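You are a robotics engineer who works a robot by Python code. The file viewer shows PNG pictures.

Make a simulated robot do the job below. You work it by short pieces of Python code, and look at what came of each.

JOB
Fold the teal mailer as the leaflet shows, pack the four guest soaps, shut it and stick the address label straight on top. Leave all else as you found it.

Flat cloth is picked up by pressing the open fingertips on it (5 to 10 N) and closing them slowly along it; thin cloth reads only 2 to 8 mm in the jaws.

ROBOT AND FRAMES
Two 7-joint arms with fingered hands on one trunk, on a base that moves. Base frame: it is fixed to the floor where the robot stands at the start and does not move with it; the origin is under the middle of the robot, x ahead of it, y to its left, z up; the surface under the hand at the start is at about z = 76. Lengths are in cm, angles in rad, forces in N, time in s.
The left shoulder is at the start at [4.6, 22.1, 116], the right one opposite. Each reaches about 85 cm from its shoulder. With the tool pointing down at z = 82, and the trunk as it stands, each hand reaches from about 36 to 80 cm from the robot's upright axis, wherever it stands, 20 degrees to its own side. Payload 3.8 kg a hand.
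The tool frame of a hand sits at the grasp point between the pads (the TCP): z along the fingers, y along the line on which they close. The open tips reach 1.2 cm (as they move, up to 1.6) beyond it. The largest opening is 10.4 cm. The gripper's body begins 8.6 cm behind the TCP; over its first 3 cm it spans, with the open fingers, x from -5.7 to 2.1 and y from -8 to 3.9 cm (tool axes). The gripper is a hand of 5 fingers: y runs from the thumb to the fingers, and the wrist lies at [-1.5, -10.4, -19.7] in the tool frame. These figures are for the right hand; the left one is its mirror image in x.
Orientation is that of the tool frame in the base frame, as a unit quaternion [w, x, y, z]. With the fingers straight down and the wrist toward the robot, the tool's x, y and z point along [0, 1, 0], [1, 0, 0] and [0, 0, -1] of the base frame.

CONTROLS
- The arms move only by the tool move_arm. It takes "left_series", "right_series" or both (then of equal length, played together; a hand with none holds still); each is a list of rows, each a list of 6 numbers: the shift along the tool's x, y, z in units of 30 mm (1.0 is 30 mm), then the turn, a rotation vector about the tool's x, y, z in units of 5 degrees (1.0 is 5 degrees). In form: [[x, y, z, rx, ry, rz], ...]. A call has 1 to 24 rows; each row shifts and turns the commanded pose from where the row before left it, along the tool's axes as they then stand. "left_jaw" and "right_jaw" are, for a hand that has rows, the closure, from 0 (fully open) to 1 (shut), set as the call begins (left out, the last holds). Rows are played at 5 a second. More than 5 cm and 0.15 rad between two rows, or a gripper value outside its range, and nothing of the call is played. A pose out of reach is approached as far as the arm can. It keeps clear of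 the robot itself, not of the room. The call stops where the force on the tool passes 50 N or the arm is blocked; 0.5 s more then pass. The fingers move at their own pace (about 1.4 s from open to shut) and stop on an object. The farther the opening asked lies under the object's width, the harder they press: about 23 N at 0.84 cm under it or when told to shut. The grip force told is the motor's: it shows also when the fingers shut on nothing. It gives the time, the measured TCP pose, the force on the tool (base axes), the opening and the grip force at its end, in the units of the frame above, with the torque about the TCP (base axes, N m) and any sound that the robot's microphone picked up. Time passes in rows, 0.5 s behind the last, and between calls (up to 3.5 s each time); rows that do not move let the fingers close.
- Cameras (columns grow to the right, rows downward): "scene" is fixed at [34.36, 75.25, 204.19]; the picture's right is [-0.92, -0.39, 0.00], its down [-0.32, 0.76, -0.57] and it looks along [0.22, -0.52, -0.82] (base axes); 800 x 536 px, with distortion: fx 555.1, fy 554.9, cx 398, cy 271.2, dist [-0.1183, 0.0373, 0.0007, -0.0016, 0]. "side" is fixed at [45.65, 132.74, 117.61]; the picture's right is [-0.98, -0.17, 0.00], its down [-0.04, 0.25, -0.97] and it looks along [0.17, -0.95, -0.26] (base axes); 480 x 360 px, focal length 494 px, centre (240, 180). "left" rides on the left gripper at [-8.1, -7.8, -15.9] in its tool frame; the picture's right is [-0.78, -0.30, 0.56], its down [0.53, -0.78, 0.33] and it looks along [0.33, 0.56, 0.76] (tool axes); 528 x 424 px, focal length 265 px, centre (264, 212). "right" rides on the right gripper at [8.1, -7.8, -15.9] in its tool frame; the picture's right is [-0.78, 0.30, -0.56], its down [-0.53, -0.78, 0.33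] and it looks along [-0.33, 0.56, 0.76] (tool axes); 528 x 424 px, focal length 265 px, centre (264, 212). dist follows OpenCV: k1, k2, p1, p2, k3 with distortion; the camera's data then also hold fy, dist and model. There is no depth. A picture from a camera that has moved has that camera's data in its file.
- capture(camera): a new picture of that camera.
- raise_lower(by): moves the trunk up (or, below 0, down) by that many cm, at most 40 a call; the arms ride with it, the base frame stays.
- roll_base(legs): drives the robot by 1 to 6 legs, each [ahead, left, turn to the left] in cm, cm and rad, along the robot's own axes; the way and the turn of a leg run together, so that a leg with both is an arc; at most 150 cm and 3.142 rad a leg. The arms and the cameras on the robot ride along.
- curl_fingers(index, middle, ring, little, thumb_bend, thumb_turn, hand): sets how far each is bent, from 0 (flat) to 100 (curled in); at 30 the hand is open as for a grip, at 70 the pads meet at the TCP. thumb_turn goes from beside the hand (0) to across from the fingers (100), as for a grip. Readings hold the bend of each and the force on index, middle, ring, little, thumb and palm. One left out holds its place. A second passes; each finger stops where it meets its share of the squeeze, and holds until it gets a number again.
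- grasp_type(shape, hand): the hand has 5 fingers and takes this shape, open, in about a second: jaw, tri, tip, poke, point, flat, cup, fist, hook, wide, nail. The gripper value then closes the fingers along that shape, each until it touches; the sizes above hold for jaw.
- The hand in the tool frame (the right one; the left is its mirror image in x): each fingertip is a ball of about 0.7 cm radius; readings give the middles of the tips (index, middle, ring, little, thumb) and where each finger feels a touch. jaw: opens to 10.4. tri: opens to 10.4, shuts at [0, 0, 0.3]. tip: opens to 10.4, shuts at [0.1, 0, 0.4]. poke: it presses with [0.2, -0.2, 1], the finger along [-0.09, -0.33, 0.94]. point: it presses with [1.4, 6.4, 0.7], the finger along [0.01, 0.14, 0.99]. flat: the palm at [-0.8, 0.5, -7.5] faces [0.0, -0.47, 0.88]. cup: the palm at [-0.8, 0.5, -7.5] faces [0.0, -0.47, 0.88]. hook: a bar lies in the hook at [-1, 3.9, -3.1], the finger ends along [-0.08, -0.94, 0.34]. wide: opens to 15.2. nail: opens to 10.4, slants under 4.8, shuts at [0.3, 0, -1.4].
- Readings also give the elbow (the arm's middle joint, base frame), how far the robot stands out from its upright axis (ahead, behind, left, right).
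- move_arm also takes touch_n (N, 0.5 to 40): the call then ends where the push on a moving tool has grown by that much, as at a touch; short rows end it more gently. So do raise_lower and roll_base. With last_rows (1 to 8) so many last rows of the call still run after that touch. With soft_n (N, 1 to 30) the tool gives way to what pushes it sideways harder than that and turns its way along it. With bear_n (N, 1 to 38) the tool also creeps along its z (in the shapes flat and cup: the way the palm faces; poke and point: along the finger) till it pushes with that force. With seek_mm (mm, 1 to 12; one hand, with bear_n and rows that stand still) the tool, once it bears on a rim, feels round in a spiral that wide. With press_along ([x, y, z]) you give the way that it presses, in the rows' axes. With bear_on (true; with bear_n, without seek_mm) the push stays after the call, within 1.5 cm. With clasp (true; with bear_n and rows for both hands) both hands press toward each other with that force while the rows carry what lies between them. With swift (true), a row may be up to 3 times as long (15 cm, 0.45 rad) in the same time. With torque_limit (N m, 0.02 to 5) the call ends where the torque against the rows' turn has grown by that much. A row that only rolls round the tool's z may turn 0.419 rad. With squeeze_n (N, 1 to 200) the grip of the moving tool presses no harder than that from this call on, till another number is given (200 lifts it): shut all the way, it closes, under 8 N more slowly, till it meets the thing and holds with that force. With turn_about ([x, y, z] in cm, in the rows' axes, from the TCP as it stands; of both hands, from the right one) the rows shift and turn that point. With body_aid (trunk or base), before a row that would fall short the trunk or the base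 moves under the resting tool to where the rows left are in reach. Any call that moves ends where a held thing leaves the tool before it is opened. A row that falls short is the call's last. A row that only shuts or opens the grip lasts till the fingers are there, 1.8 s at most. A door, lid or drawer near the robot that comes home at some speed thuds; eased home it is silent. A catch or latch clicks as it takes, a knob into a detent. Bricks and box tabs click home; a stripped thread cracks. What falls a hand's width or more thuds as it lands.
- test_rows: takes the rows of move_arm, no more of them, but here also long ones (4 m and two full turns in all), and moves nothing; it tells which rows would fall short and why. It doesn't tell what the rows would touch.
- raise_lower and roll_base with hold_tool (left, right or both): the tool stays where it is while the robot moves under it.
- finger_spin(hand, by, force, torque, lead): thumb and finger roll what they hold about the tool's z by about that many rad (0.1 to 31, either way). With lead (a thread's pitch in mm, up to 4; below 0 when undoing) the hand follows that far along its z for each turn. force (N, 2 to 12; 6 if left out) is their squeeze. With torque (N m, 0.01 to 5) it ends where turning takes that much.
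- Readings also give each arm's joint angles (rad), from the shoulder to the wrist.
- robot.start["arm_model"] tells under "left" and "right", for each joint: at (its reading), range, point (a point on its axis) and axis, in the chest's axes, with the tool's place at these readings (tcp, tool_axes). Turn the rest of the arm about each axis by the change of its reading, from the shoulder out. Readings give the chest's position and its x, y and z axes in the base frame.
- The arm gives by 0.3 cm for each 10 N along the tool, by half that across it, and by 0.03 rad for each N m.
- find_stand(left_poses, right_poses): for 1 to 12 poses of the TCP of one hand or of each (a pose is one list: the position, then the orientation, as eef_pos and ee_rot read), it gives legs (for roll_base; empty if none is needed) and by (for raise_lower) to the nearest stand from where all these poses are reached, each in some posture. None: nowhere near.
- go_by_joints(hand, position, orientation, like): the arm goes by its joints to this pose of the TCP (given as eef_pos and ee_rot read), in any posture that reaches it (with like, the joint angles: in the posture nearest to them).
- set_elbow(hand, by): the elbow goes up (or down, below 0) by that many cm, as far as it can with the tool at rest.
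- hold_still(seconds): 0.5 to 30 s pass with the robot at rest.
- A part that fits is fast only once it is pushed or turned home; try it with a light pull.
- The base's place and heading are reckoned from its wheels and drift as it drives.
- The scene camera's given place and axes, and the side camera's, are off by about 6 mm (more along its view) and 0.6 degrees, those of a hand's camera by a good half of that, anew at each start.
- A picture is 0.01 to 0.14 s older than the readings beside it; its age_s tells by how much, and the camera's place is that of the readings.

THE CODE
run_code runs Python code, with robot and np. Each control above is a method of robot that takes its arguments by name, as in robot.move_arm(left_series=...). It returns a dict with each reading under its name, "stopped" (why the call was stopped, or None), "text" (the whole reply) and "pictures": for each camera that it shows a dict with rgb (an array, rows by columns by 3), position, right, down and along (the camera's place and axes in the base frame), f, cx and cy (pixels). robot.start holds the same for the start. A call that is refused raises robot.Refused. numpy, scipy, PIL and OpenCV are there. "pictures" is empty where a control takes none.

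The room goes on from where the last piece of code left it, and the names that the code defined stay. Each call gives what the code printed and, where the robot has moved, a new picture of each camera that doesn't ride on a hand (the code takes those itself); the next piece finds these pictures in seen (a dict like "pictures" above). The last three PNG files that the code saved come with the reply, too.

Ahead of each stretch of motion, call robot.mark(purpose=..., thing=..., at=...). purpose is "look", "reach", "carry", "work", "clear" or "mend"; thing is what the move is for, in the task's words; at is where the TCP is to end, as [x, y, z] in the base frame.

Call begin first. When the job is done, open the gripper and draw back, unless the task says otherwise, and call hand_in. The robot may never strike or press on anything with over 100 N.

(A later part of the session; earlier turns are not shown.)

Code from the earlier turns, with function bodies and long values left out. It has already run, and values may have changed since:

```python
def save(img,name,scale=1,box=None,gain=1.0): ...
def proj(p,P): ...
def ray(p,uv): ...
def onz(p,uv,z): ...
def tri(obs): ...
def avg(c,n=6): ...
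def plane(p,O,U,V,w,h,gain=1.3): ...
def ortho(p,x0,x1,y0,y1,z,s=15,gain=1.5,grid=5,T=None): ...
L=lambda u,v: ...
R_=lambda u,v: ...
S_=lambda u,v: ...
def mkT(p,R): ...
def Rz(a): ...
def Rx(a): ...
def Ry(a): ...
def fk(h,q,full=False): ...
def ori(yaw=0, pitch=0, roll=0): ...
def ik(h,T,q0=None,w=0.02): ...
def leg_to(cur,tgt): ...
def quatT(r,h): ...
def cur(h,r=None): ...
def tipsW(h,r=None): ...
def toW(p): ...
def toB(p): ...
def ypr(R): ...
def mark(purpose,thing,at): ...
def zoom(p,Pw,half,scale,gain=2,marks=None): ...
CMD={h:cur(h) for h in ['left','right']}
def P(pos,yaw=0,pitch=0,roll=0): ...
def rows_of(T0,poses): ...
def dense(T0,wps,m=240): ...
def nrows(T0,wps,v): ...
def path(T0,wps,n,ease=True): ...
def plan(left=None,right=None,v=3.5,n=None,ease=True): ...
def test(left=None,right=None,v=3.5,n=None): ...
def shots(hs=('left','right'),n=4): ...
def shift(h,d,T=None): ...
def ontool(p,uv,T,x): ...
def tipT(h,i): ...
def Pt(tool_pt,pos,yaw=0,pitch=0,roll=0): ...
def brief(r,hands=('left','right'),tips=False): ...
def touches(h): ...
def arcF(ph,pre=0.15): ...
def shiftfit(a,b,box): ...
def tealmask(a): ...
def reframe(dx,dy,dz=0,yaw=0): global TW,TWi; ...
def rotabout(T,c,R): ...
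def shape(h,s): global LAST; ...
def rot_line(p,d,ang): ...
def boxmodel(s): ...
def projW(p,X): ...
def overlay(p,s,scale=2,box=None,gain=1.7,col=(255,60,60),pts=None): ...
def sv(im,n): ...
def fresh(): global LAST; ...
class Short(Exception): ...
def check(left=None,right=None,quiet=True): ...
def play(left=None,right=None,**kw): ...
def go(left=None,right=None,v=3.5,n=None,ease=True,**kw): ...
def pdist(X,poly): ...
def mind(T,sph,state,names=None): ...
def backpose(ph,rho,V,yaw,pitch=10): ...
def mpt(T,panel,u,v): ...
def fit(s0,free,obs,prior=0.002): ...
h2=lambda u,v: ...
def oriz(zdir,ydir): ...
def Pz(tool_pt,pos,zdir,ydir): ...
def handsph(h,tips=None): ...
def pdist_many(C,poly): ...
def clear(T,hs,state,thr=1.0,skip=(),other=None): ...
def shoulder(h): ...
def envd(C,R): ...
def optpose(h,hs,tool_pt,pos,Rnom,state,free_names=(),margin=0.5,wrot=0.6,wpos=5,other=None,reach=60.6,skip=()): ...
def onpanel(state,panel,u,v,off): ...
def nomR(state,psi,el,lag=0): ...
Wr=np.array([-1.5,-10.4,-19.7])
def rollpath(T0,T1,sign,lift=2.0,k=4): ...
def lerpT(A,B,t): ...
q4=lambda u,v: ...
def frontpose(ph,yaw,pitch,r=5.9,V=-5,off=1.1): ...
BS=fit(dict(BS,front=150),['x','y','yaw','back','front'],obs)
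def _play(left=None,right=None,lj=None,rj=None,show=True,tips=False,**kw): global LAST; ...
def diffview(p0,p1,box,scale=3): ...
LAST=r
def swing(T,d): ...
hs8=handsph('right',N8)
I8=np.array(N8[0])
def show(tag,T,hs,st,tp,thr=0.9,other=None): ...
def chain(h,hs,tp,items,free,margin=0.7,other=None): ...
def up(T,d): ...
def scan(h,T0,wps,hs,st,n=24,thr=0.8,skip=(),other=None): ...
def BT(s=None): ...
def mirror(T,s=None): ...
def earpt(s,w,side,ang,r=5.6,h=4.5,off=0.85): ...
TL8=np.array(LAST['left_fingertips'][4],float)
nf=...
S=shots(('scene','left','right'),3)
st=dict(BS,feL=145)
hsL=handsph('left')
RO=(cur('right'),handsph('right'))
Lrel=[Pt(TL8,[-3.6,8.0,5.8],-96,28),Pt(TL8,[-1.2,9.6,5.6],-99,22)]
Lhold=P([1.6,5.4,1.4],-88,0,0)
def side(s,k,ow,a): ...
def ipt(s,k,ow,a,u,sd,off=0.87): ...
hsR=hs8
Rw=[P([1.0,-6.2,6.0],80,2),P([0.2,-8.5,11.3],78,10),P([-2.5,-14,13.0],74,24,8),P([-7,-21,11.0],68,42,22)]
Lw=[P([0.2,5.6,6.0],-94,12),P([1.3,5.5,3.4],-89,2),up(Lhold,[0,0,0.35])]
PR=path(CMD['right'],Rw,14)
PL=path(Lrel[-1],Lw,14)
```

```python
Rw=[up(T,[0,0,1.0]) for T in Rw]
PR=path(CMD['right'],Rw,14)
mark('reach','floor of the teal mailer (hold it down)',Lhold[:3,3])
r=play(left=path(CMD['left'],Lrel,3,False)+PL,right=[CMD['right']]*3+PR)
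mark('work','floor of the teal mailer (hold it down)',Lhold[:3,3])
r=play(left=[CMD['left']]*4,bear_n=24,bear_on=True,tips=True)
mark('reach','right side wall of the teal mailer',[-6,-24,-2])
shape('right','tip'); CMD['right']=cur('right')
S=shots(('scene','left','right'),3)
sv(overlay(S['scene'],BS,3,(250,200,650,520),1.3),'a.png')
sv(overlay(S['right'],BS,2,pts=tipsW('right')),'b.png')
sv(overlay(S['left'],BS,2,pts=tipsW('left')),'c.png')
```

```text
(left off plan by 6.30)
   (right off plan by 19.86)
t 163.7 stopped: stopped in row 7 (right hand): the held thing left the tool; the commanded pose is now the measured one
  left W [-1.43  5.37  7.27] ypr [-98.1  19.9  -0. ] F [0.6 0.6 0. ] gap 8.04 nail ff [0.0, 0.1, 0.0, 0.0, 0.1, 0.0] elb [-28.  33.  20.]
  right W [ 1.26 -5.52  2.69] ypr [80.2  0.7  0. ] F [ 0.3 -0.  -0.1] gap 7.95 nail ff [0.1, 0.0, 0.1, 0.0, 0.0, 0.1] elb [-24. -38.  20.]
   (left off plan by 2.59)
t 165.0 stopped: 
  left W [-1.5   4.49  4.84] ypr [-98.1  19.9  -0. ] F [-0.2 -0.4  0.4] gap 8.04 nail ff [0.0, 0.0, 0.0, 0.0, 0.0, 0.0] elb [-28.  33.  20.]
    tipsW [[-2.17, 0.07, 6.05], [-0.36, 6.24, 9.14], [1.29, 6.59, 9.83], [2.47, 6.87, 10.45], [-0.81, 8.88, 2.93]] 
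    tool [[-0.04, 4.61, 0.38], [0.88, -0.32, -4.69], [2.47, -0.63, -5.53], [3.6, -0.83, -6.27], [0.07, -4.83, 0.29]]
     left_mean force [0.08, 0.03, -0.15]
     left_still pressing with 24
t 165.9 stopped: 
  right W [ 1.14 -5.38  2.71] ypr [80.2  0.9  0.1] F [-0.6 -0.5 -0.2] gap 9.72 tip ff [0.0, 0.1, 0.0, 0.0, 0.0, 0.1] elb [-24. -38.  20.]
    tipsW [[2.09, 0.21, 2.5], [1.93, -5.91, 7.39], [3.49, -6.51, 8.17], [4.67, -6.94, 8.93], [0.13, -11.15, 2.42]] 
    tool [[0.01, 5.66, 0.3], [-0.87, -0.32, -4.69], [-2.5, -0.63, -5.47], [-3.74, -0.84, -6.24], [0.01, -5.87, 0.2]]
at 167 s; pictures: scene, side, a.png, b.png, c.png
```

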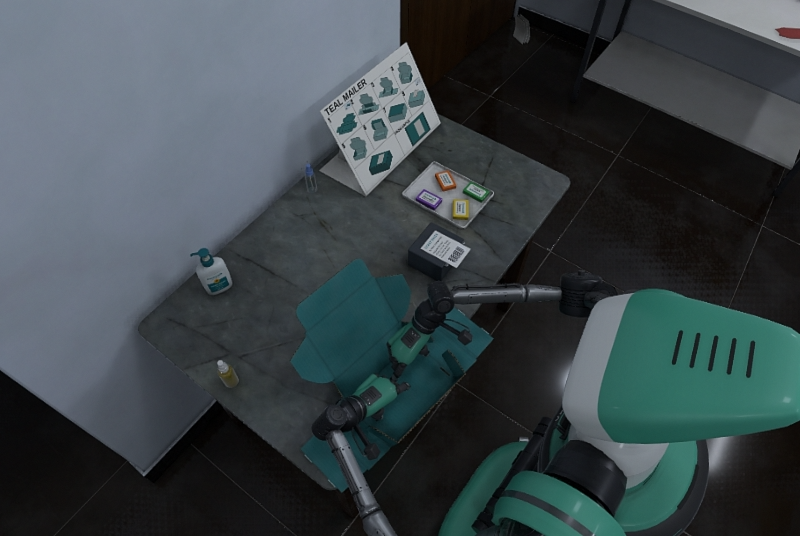

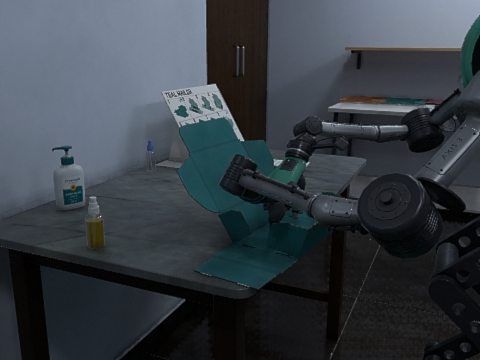

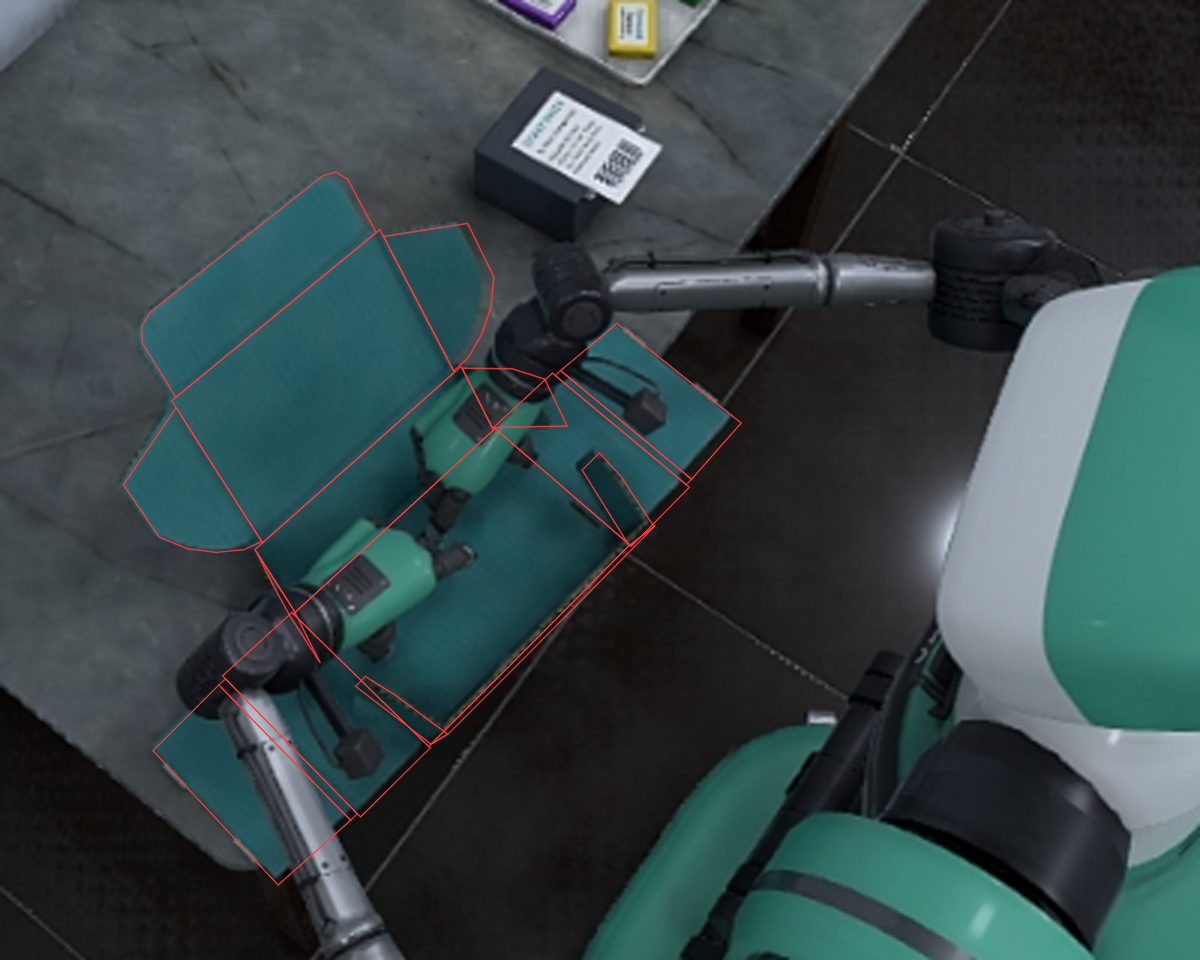

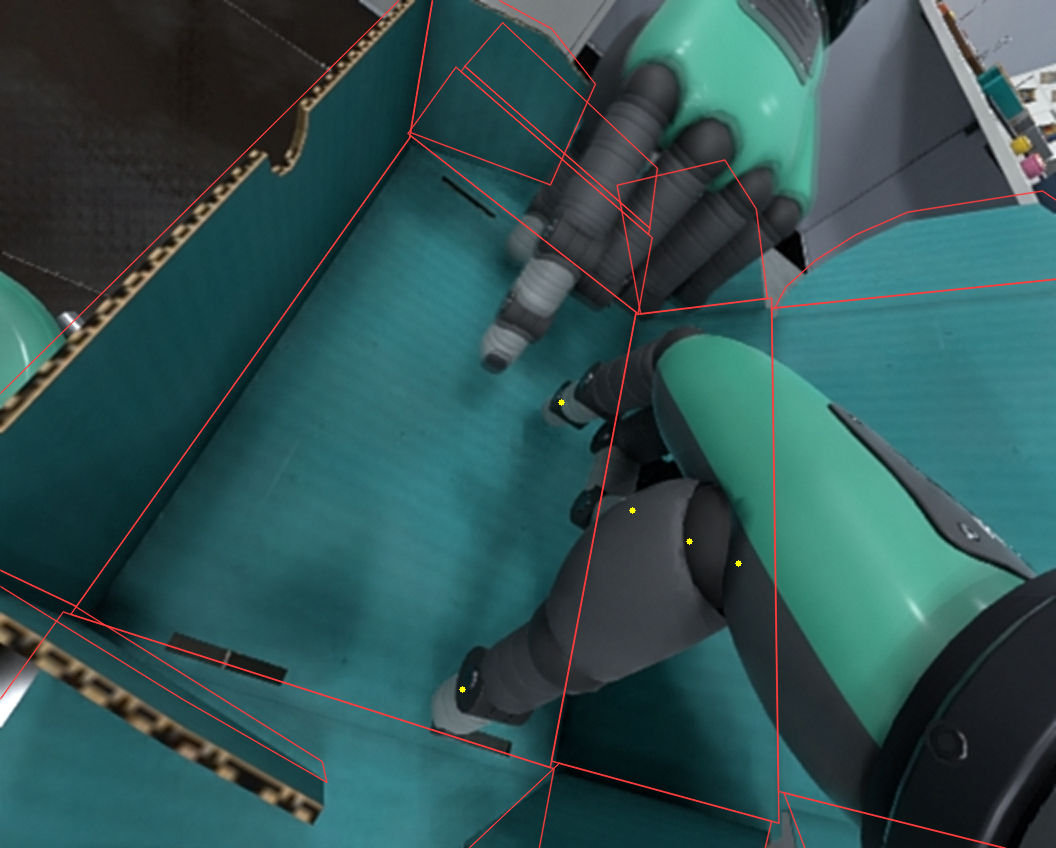

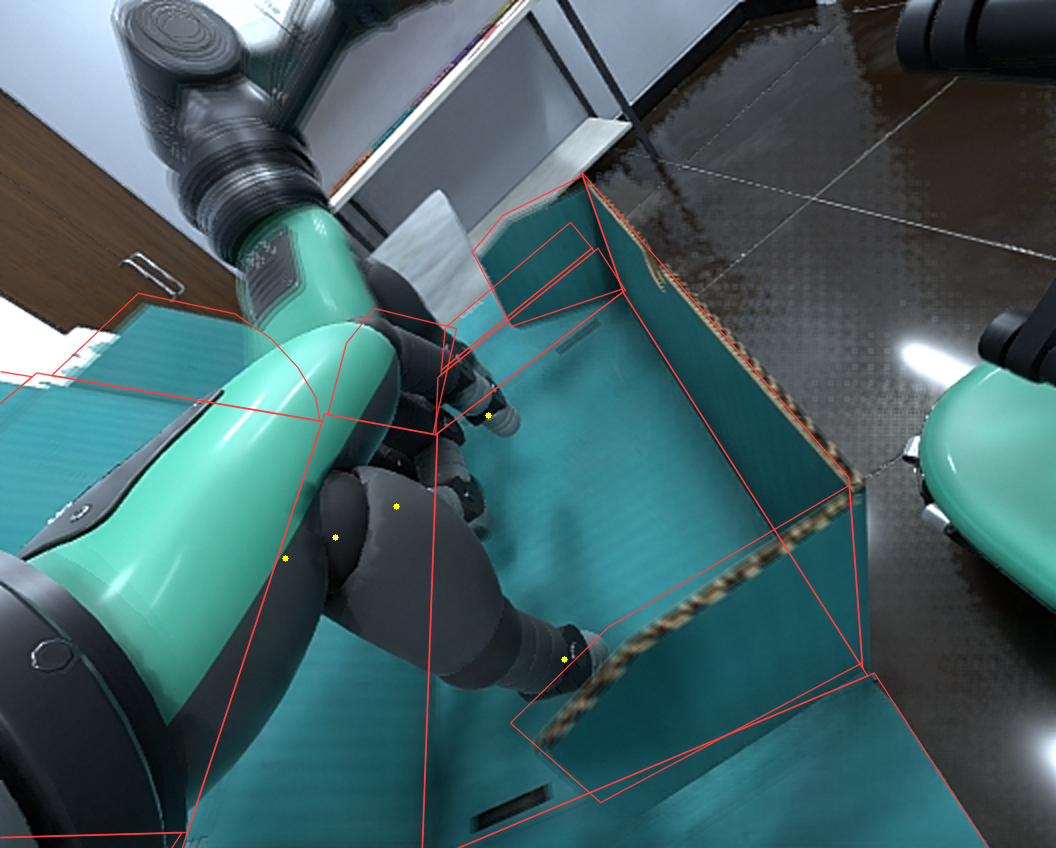

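```python
class Stopped(Exception): pass
_play0=play
def play(left=None,right=None,**kw):
    r=_play0(left,right,**kw)
    if r['stopped'] and not ('touch_n' in kw and 'held thing' not in r['stopped']): raise Stopped(r['stopped'])
    return r
c=robot.capture('left'); print([k for k in c.keys()])
print(c['text'][:1500])
```

```text
Traceback (most recent call last):
  File "code87", line 8, in <module>
    c=robot.capture('left'); print([k for k in c.keys()])
TypeError: Robot.__getattr__.<locals>.call() takes 0 positional arguments but 1 was given
at 167 s; pictures: none, as the robot has not moved
```

```python
c=robot.capture(camera='left'); print([k for k in c.keys()])
print(c['text'][:2500])
```

```text
['stopped', 'text', 'taken', 'pictures']
taken
at 169 s; pictures: none, as the robot has not moved
```

```python
p=c['pictures']['left']; TL=cur('left'); 
pos=toW(np.array(p['position']))-TL[:3,:3]@np.array([-8.1,-7.8,-15.9]); print(pos,TL[:3,3])
TL[:3,3]=pos
hsR=handsph('right'); CMD['right']=cur('right'); CMD['left']=TL
print(clear(TL,hsL,BS,2.5,other=(CMD['right'],hsR)))
Rw=[P([1.0,-6.2,6.0],80,2),P([0.2,-8.5,11.3],78,10),P([-2.5,-14,13.0],74,24,8),P([-7,-21,11.0],68,42,22)]
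Lw=[P([0.2,4.9,3.0],-93,9),up(Lhold,[0,0,0.4])]
PR=path(CMD['right'],Rw,13); PL=[TL]*3+path(TL,Lw,10)
for i,(a,b) in enumerate(zip(PR,PL)): print(i,clear(a,hsR,BS,0.8,other=(b,hsL)),clear(b,hsL,BS,0.8))
print(check(left=PL,right=PR))
```

```text
[-1.62649644  4.05616651  3.38544159] [-1.52012338  4.48290382  4.86      ]
{'floor': 't10 0.2', 'feL': 't2 0.6', 'owL': 't8 2.4', 'table': 't10 0.5', 'other': 'r4-i4 1.5'}
0 {'other': 'i5-r4 1.4'} {'floor': 't10 0.2', 'feL': 't2 0.6', 'table': 't10 0.5'}
1 {'other': 'i7-r4 1.4'} {'floor': 't10 0.2', 'feL': 't2 0.6', 'table': 't10 0.5'}
2 {'other': 'i10-r4 1.9'} {'floor': 't10 0.2', 'feL': 't2 0.6', 'table': 't10 0.5'}
3 {} {'floor': 't10 0.2', 'feL': 't2 0.7', 'table': 't10 0.6'}
4 {} {'floor': 't10 0.3', 'table': 't10 0.7'}
5 {} {'floor': 't10 0.5'}
6 {} {'floor': 't10 0.5'}
7 {} {'floor': 't10 0.6'}
8 {} {'floor': 't10 0.6'}
9 {} {'floor': 't10 0.5'}
10 {} {'floor': 't10 0.4', 'table': 't10 0.7'}
11 {} {'floor': 't10 0.2', 'owL': 't10 0.7', 'table': 't10 0.6'}
12 {} {'floor': 't10 0.2', 'owL': 't10 0.6', 'table': 't10 0.5'}
True
at 171 s; pictures: scene, side
```

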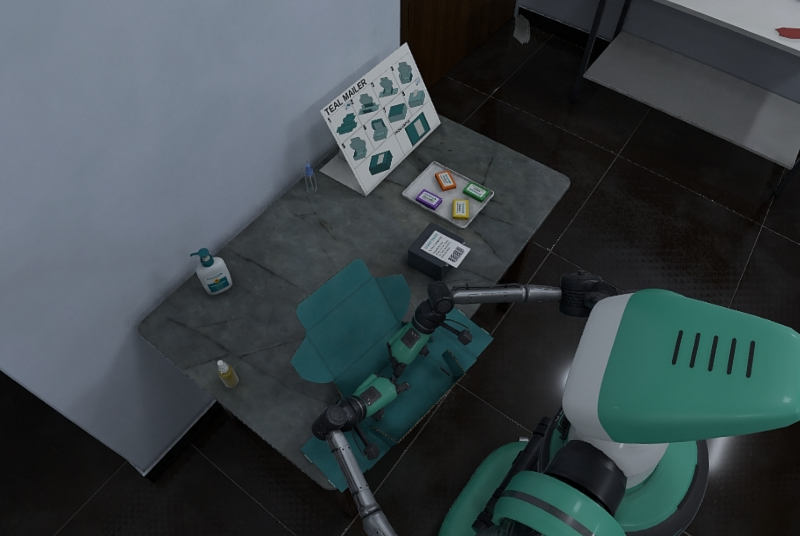

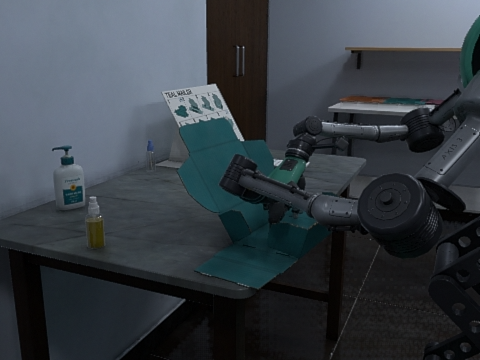

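```python
Lw=[P([0.2,4.9,3.4],-93,9),up(Lhold,[0,0,0.55])]
PL=[up(TL,[0,0,.15*k]) for k in (1,2,3)]; PL+=path(PL[-1],Lw,10)
mark('reach','floor of the teal mailer (hold it down)',Lhold[:3,3])
r=play(left=PL,right=PR,rj=0.365,tips=True)
```

```text
t 175.3 stopped: 
  left W [1.53 5.29 2.22] ypr [-88.4  -0.    0. ] F [-0.7 -0.6 -0.1] gap 8.04 nail ff [0.0, 0.0, 0.0, 0.1, 0.0, 0.0] elb [-26.  32.  21.]
    tipsW [[1.62, 0.69, 1.84], [2.4, 5.64, 6.91], [3.99, 5.99, 7.75], [5.11, 6.22, 8.49], [1.47, 10.12, 1.93]] 
    tool [[-0.04, 4.61, 0.38], [0.88, -0.32, -4.69], [2.47, -0.63, -5.53], [3.6, -0.83, -6.27], [0.07, -4.83, 0.29]]
  right W [ -7.05 -21.3   11.16] ypr [68.1 41.7 22. ] F [ 0.1  0.2 -0.1] gap 6.81 tip ff [0.1, 0.1, 0.0, 0.0, 0.0, 0.0] elb [-43. -49.  21.]
    tipsW [[-4.99, -18.63, 13.31], [-6.38, -25.21, 13.91], [-5.15, -26.54, 13.58], [-4.39, -27.54, 13.51], [-9.15, -23.61, 8.41]] 
    tool [[-0.04, 3.98, 0.41], [-0.9, -0.31, -4.73], [-2.54, -0.68, -5.48], [-3.57, -0.93, -6.16], [-0.03, -4.15, 0.26]]
at 175 s; pictures: scene, side
```

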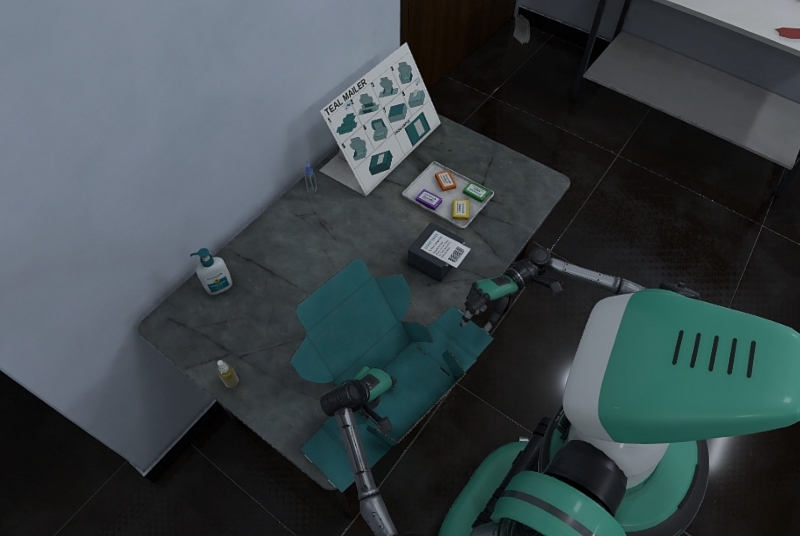

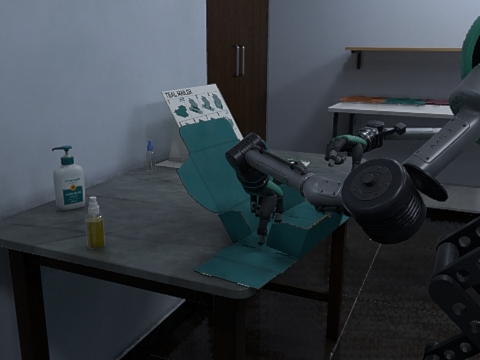

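```python
mark('work','floor of the teal mailer (hold it down)',Lhold[:3,3])
r=play(left=[CMD['left']]*5,bear_n=24,bear_on=True,tips=True)
S=shots(('scene','left','right'),3)
sv(overlay(S['scene'],BS,3,(250,200,650,520),1.3),'a.png')
sv(overlay(S['right'],BS,2,pts=tipsW('right')),'b.png')
sv(overlay(S['left'],BS,2,pts=tipsW('left')),'c.png')
hsR=handsph('right'); IR=np.array(LAST['right_fingertips'][0],float); TR=np.array(LAST['right_fingertips'][4],float)
LO=(cur('left'),handsph('left'))
def rollposes(h,k,hs,I,items,other,s0,u=-1.5,free=('i10','t10','i8','t8')):
    out=[]
    for ow,a,sd,off,o in items:
        st=side(s0,k,ow,a); n='L' if k>0 else 'R'
        if ow>45: st['fe'+n]=max(st['fe'+n],ow); st['be'+n]=max(st['be'+n],ow)
        T=optpose(h,hs,I,ipt(s0,k,ow,a,u,sd,off),ori(*o),st,free_names=free,margin=0.3,reach=59.5,other=other,wrot=1.2)
        Bi=np.linalg.inv(BT(s0))
        print(ow,a,'idx',(Bi@T@np.r_[I,1])[:3].round(1),'th',(Bi@T@np.r_[I*[1,-1,1]+[0,-.17,-.15],1])[:3].round(1),ypr(T[:3,:3]).round(0),clear(T,hs,st,0.9,other=other)); out.append(T)
    return out
items=[(0,0,5.6,1.3,(60,80,55)),(12,5,5.6,0.87,(62,76,48)),(24,10,5.6,0.87,(66,72,38)),(37,12,5.6,.87,(71,68,28)),(50,14,5.6,.87,(76,64,18)),(70,17.5,5.6,.87,(82,58,5)),(80,21,5.6,.87,(83.7,54,0)),(88,26,5.6,.87,(83.7,48,0)),(90,36,5.5,.87,(83.7,35,0)),(90,45,5.5,.87,(83.7,30,0))]
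RP=rollposes('right',-1,hsR,IR,items,LO,BS)
```

```text
(left off plan by 0.89)
t 176.8 stopped: 
  left W [1.75 5.22 1.36] ypr [-88.5   0.4   0.4] F [-2.9  1.7 23.3] gap 7.94 nail ff [12.4, 0.0, 0.0, 0.0, 11.3, 0.0] elb [-26.  31.  21.]
    tipsW [[1.85, 0.59, 1.0], [2.59, 5.59, 6.05], [4.17, 5.95, 6.9], [5.28, 6.19, 7.65], [1.54, 10.11, 0.97]] 
    tool [[-0.02, 4.63, 0.39], [0.88, -0.32, -4.69], [2.47, -0.63, -5.53], [3.6, -0.83, -6.27], [-0.09, -4.9, 0.35]]
     left_mean force [-1.08, 1.33, 13.66]
     left_still pressing with 24
     left_touch [[-0.42, 5.0, 1.14], None, None, None, [-0.39, -5.43, 1.04]]
0 0 idx [ -1.5 -25.5  -1.3] th [ -8.1 -24.2  -5.9] [62. 82. 55.] {'iwR': 'i8 0.0'}
12 5 idx [ -1.5 -25.2   3. ] th [ -7.7 -25.   -2.2] [62. 76. 48.] {'iwR': 'i8 -0.1'}
24 10 idx [ -1.5 -23.8   6.7] th [ -6.8 -24.9   0.6] [66. 72. 38.] {'iwR': 'i10 0.0'}
37 12 idx [ -1.5 -21.6   9.5] th [ -5.6 -24.    2.9] [71. 68. 28.] {'iwR': 'i10 0.0'}
50 14 idx [ -1.5 -18.9  11.6] th [ -4.2 -22.2   4.7] [76. 64. 18.] {'iwR': 'i10 0.0'}
70 17.5 idx [ -1.5 -13.7  13.3] th [ -2.2 -18.1   6.5] [82. 58.  5.] {'iwR': 'i10 0.0'}
80 21 idx [ -1.5 -10.7  13.2] th [ -1.5 -15.6   6.7] [84. 54.  0.] {'iwR': 'i10 0.0'}
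88 26 idx [-1.5 -8.  12.4] th [ -1.5 -13.5   6.4] [84. 48.  0.] {'feR': 't10 0.9', 'owR': 't10 0.7', 'iwR': 'i10 0.0'}
90 36 idx [-1.5 -6.4 10.5] th [ -1.5 -13.1   6. ] [84. 35.  0.] {'feR': 't10 0.7', 'owR': 't10 0.5', 'iwR': 'i10 0.0'}
90 45 idx [-1.5 -5.8  8.8] th [ -1.5 -12.9   4.9] [84. 30.  0.] {'feR': 't10 0.4', 'owR': 't10 0.2', 'iwR': 'i10 0.0'}
at 177 s; pictures: scene, side, a.png, b.png, c.png
```

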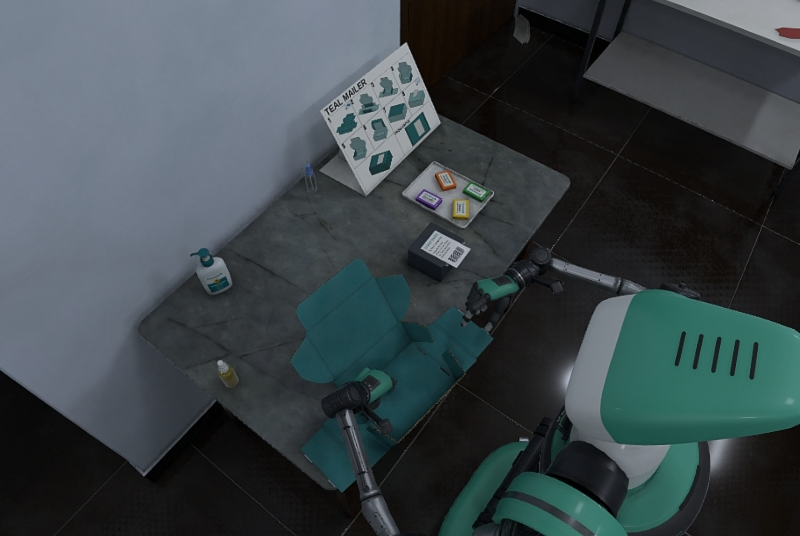

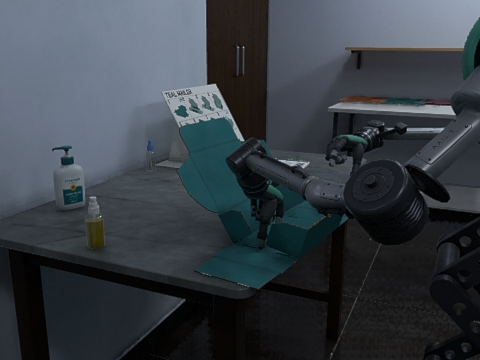

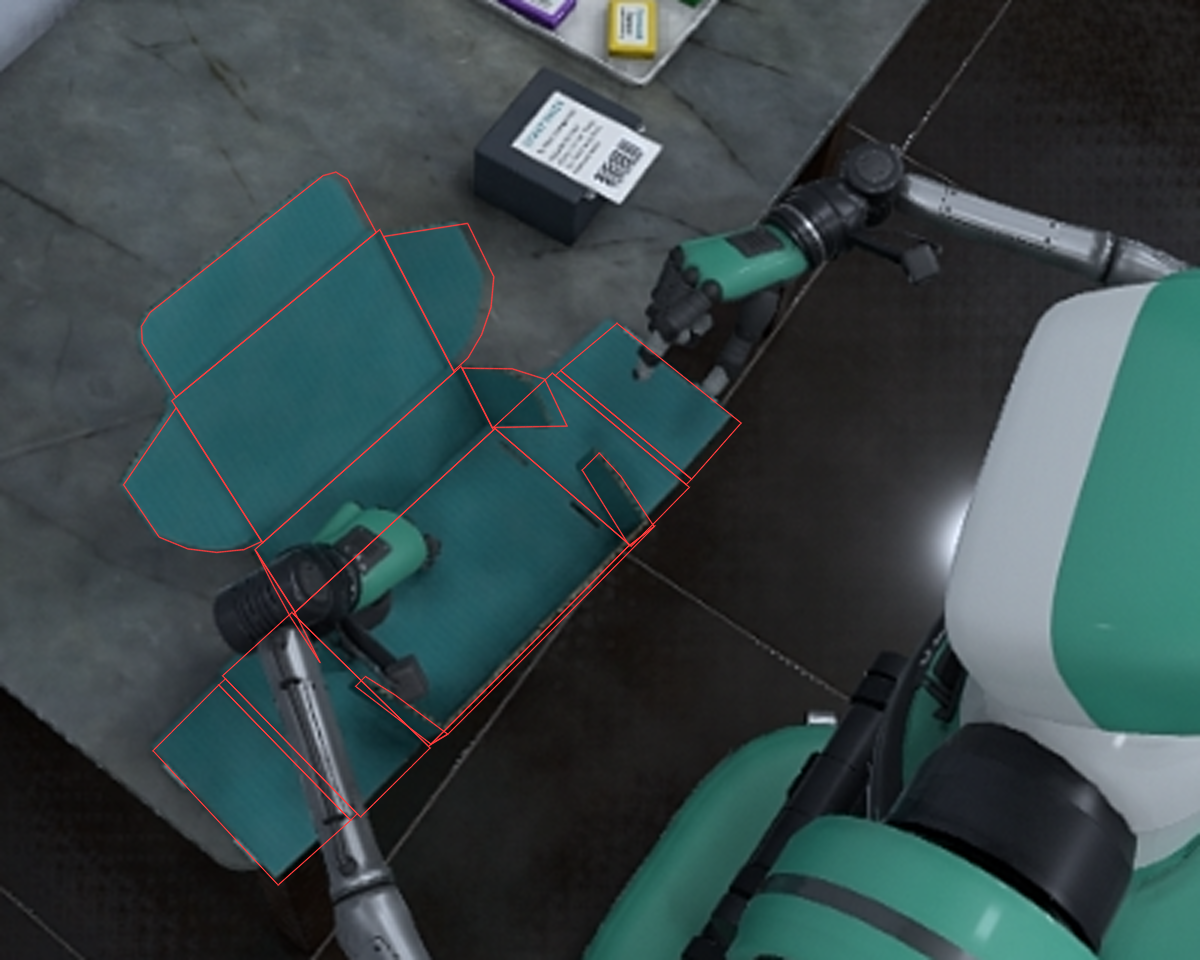

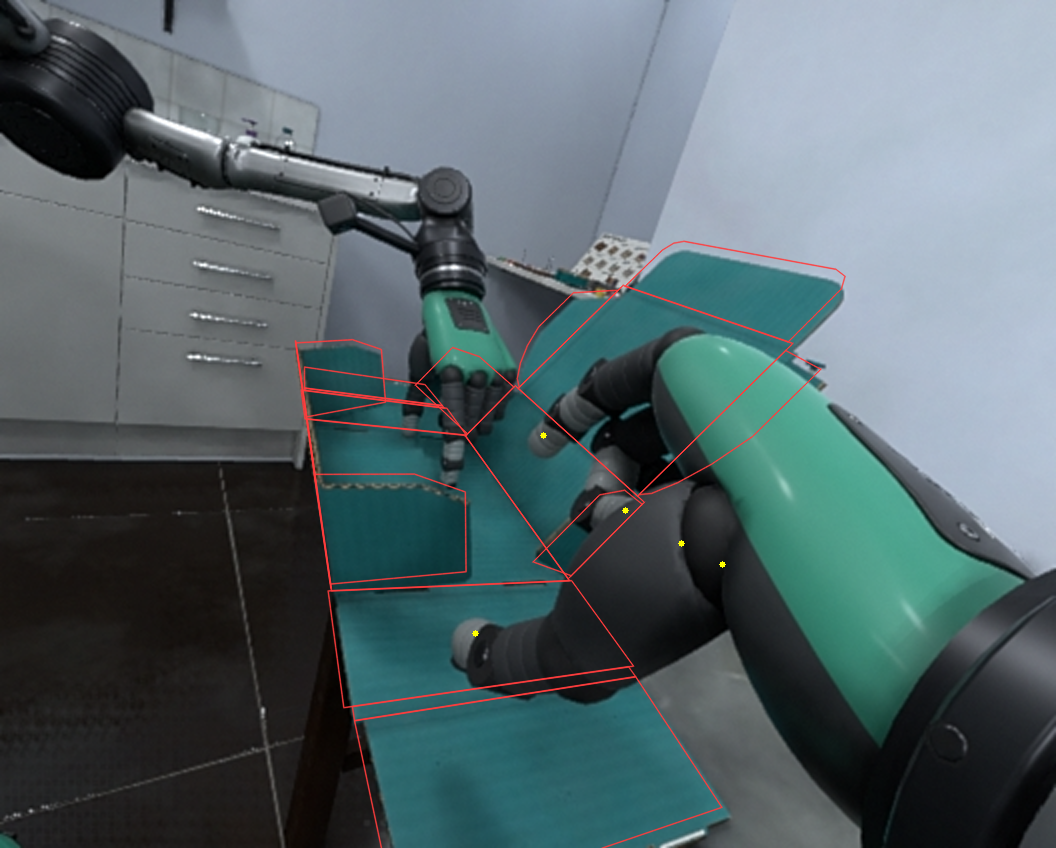

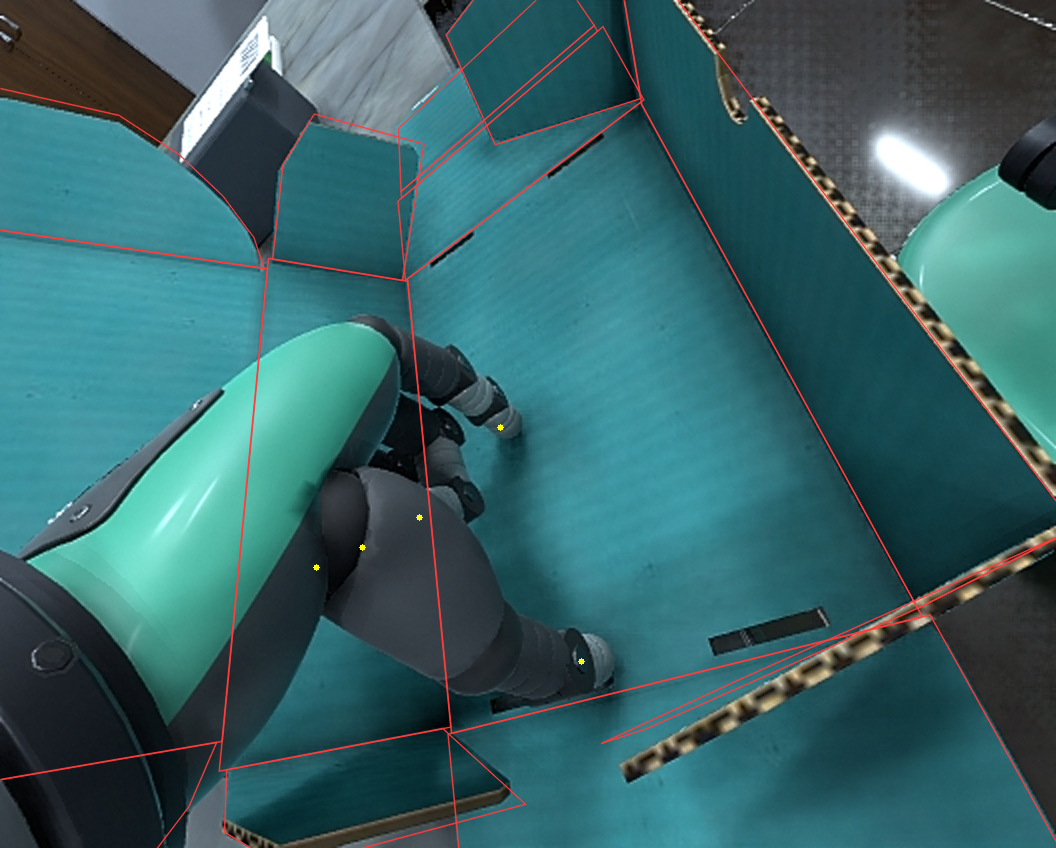

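```python
Rw=[Pt(IR,[-6.0,-26.5,8.0],65,60,38),Pt(IR,[-6.6,-29.3,2.5],63,75,50),Pt(IR,[-6.4,-28.9,-1.0],62,81,55),up(RP[0],[0,0,-0.35])]
scan('right',CMD['right'],Rw,hsR,BS,n=20,thr=1.0)
assert check(**plan(right=Rw+RP[1:],v=4))
mark('reach','right side wall of the teal mailer',Rw[-1][:3,3])
r=go(right=Rw,v=2.6,tips=True)
S=shots(('scene','left','right'),3)
sv(overlay(S['scene'],BS,3,(250,200,650,520),1.3),'a.png')
sv(overlay(S['right'],BS,2,pts=tipsW('right')),'b.png')
print(LAST['left_ft_force'])
```

```text
18 [ -9.2 -26.4  -3.4] {'iwR': 'i10 0.8'}
19 [ -8.7 -24.9  -3.4] {'iwR': 'i8 0.4'}
t 180.9 stopped: 
  right W [ -8.92 -24.88  -3.5 ] ypr [61.8 82.1 55.2] F [-0.  -0.3 -0.3] gap 6.81 tip ff [0.0, 0.1, 0.0, 0.1, 0.0, 0.1] elb [-47. -33.  12.]
    tipsW [[-5.64, -25.56, -1.31], [-10.45, -29.42, -4.04], [-10.19, -30.46, -5.54], [-10.12, -31.3, -6.48], [-12.05, -23.55, -5.89]] 
    tool [[-0.04, 3.98, 0.41], [-0.9, -0.31, -4.73], [-2.54, -0.68, -5.48], [-3.57, -0.93, -6.16], [-0.03, -4.15, 0.26]]
[-1.8, 2.1, 24.0]
at 181 s; pictures: scene, side, a.png, b.png
```

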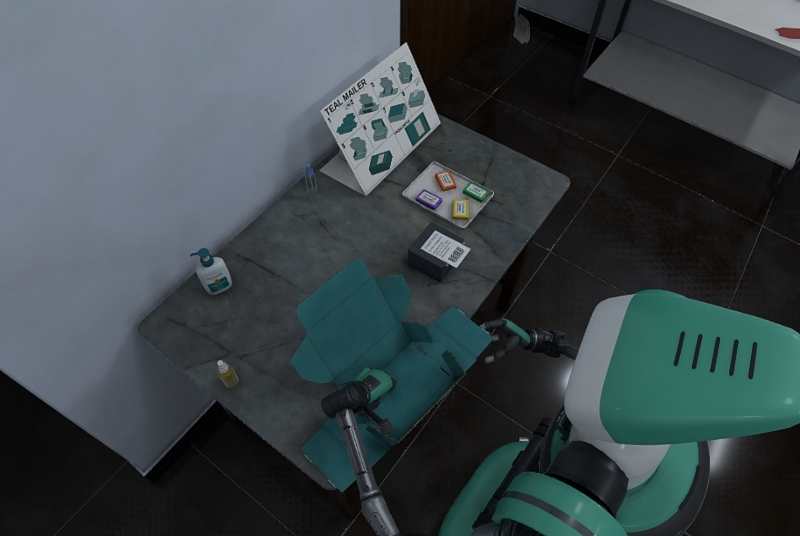

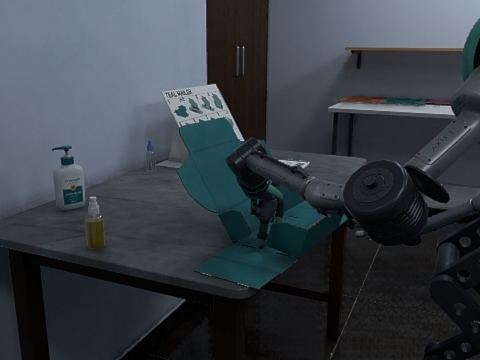

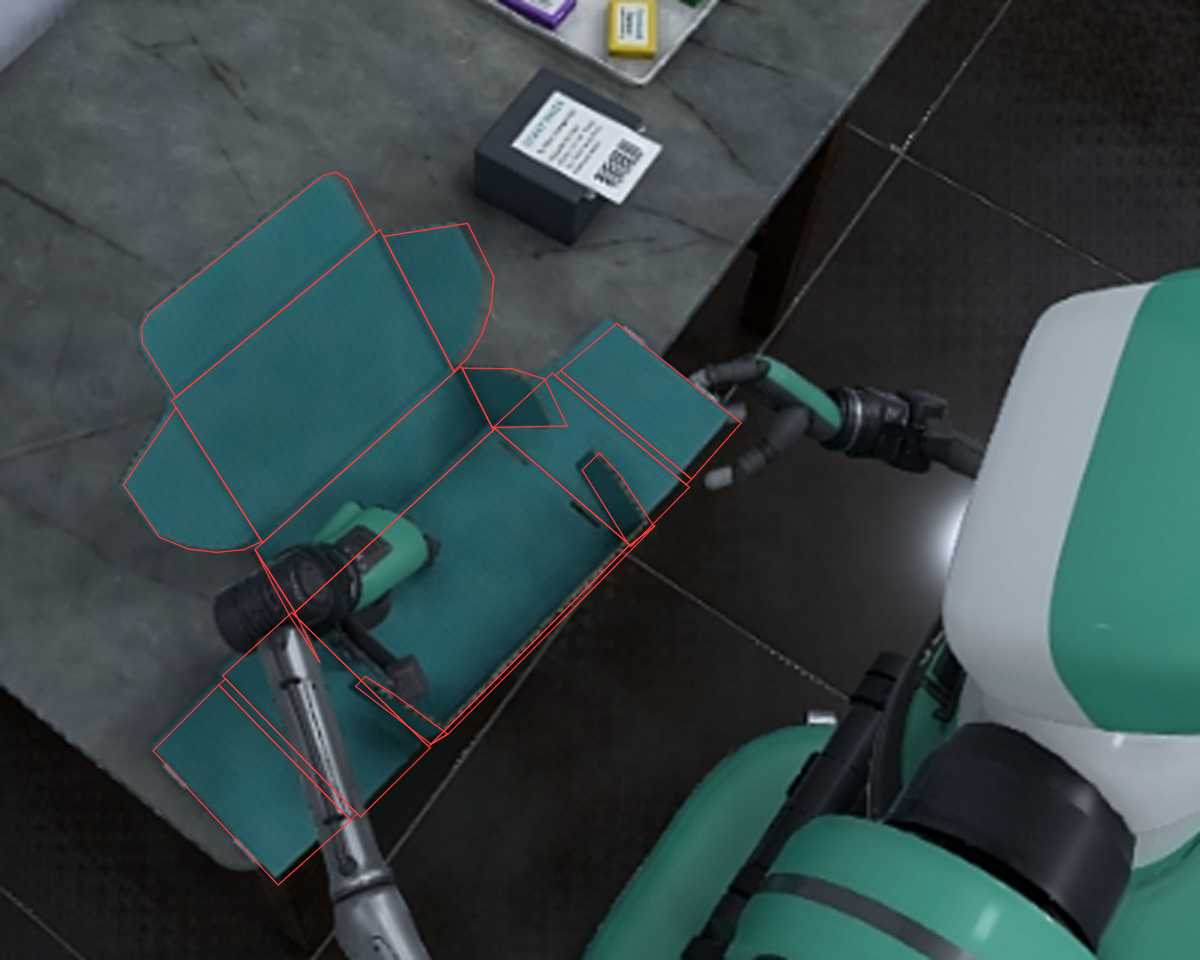

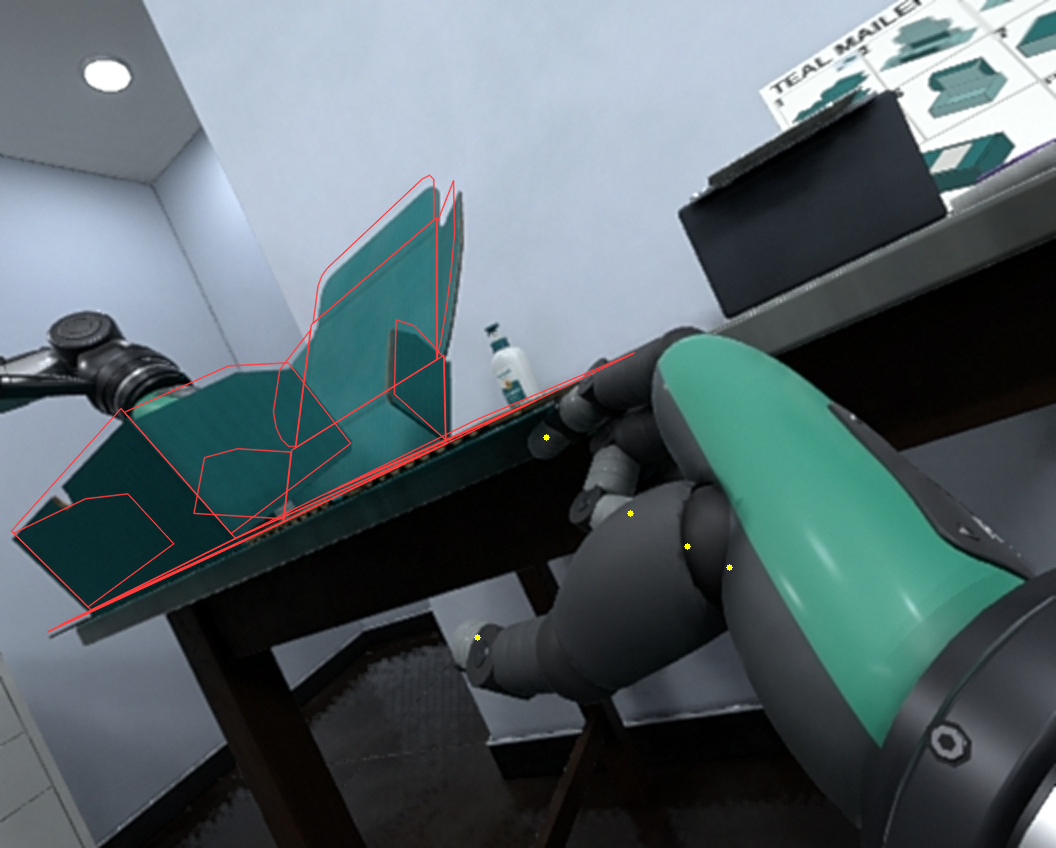

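```python
mark('work','right side wall of the teal mailer',RP[6][:3,3])
r=go(right=RP[0:7],v=2.0,tips=True)
S=shots(('scene','left','right'),3)
st=dict(side(BS,-1,80,21),beR=85,feR=85)
sv(overlay(S['scene'],st,3,(250,200,650,520),1.3),'a.png')
sv(overlay(S['right'],st,2,pts=tipsW('right')),'b.png')
sv(overlay(S['left'],st,2,pts=tipsW('right')),'c.png')
print(LAST['left_ft_force'])
```

```text
t 186.0 stopped: 
  right W [ -3.89 -13.48  10.7 ] ypr [83.8 54.4 -0.2] F [-0.1 -1.4  0.6] gap 6.52 tip ff [1.4, 0.0, 0.0, 0.0, 0.0, 0.1] elb [-38. -39.  14.]
    tipsW [[-3.57, -10.85, 13.7], [-3.44, -17.58, 13.2], [-1.9, -18.58, 13.34], [-0.95, -19.39, 13.54], [-4.08, -15.68, 7.17]] 
    tool [[-0.04, 3.98, 0.41], [-0.9, -0.31, -4.73], [-2.54, -0.68, -5.48], [-3.57, -0.93, -6.16], [-0.03, -4.15, 0.26]]
     right_touch [[0.33, 4.27, 1.07], None, None, None, None]
[-1.2, 1.1, 22.6]
at 186 s; pictures: scene, side, a.png, b.png, c.png
```

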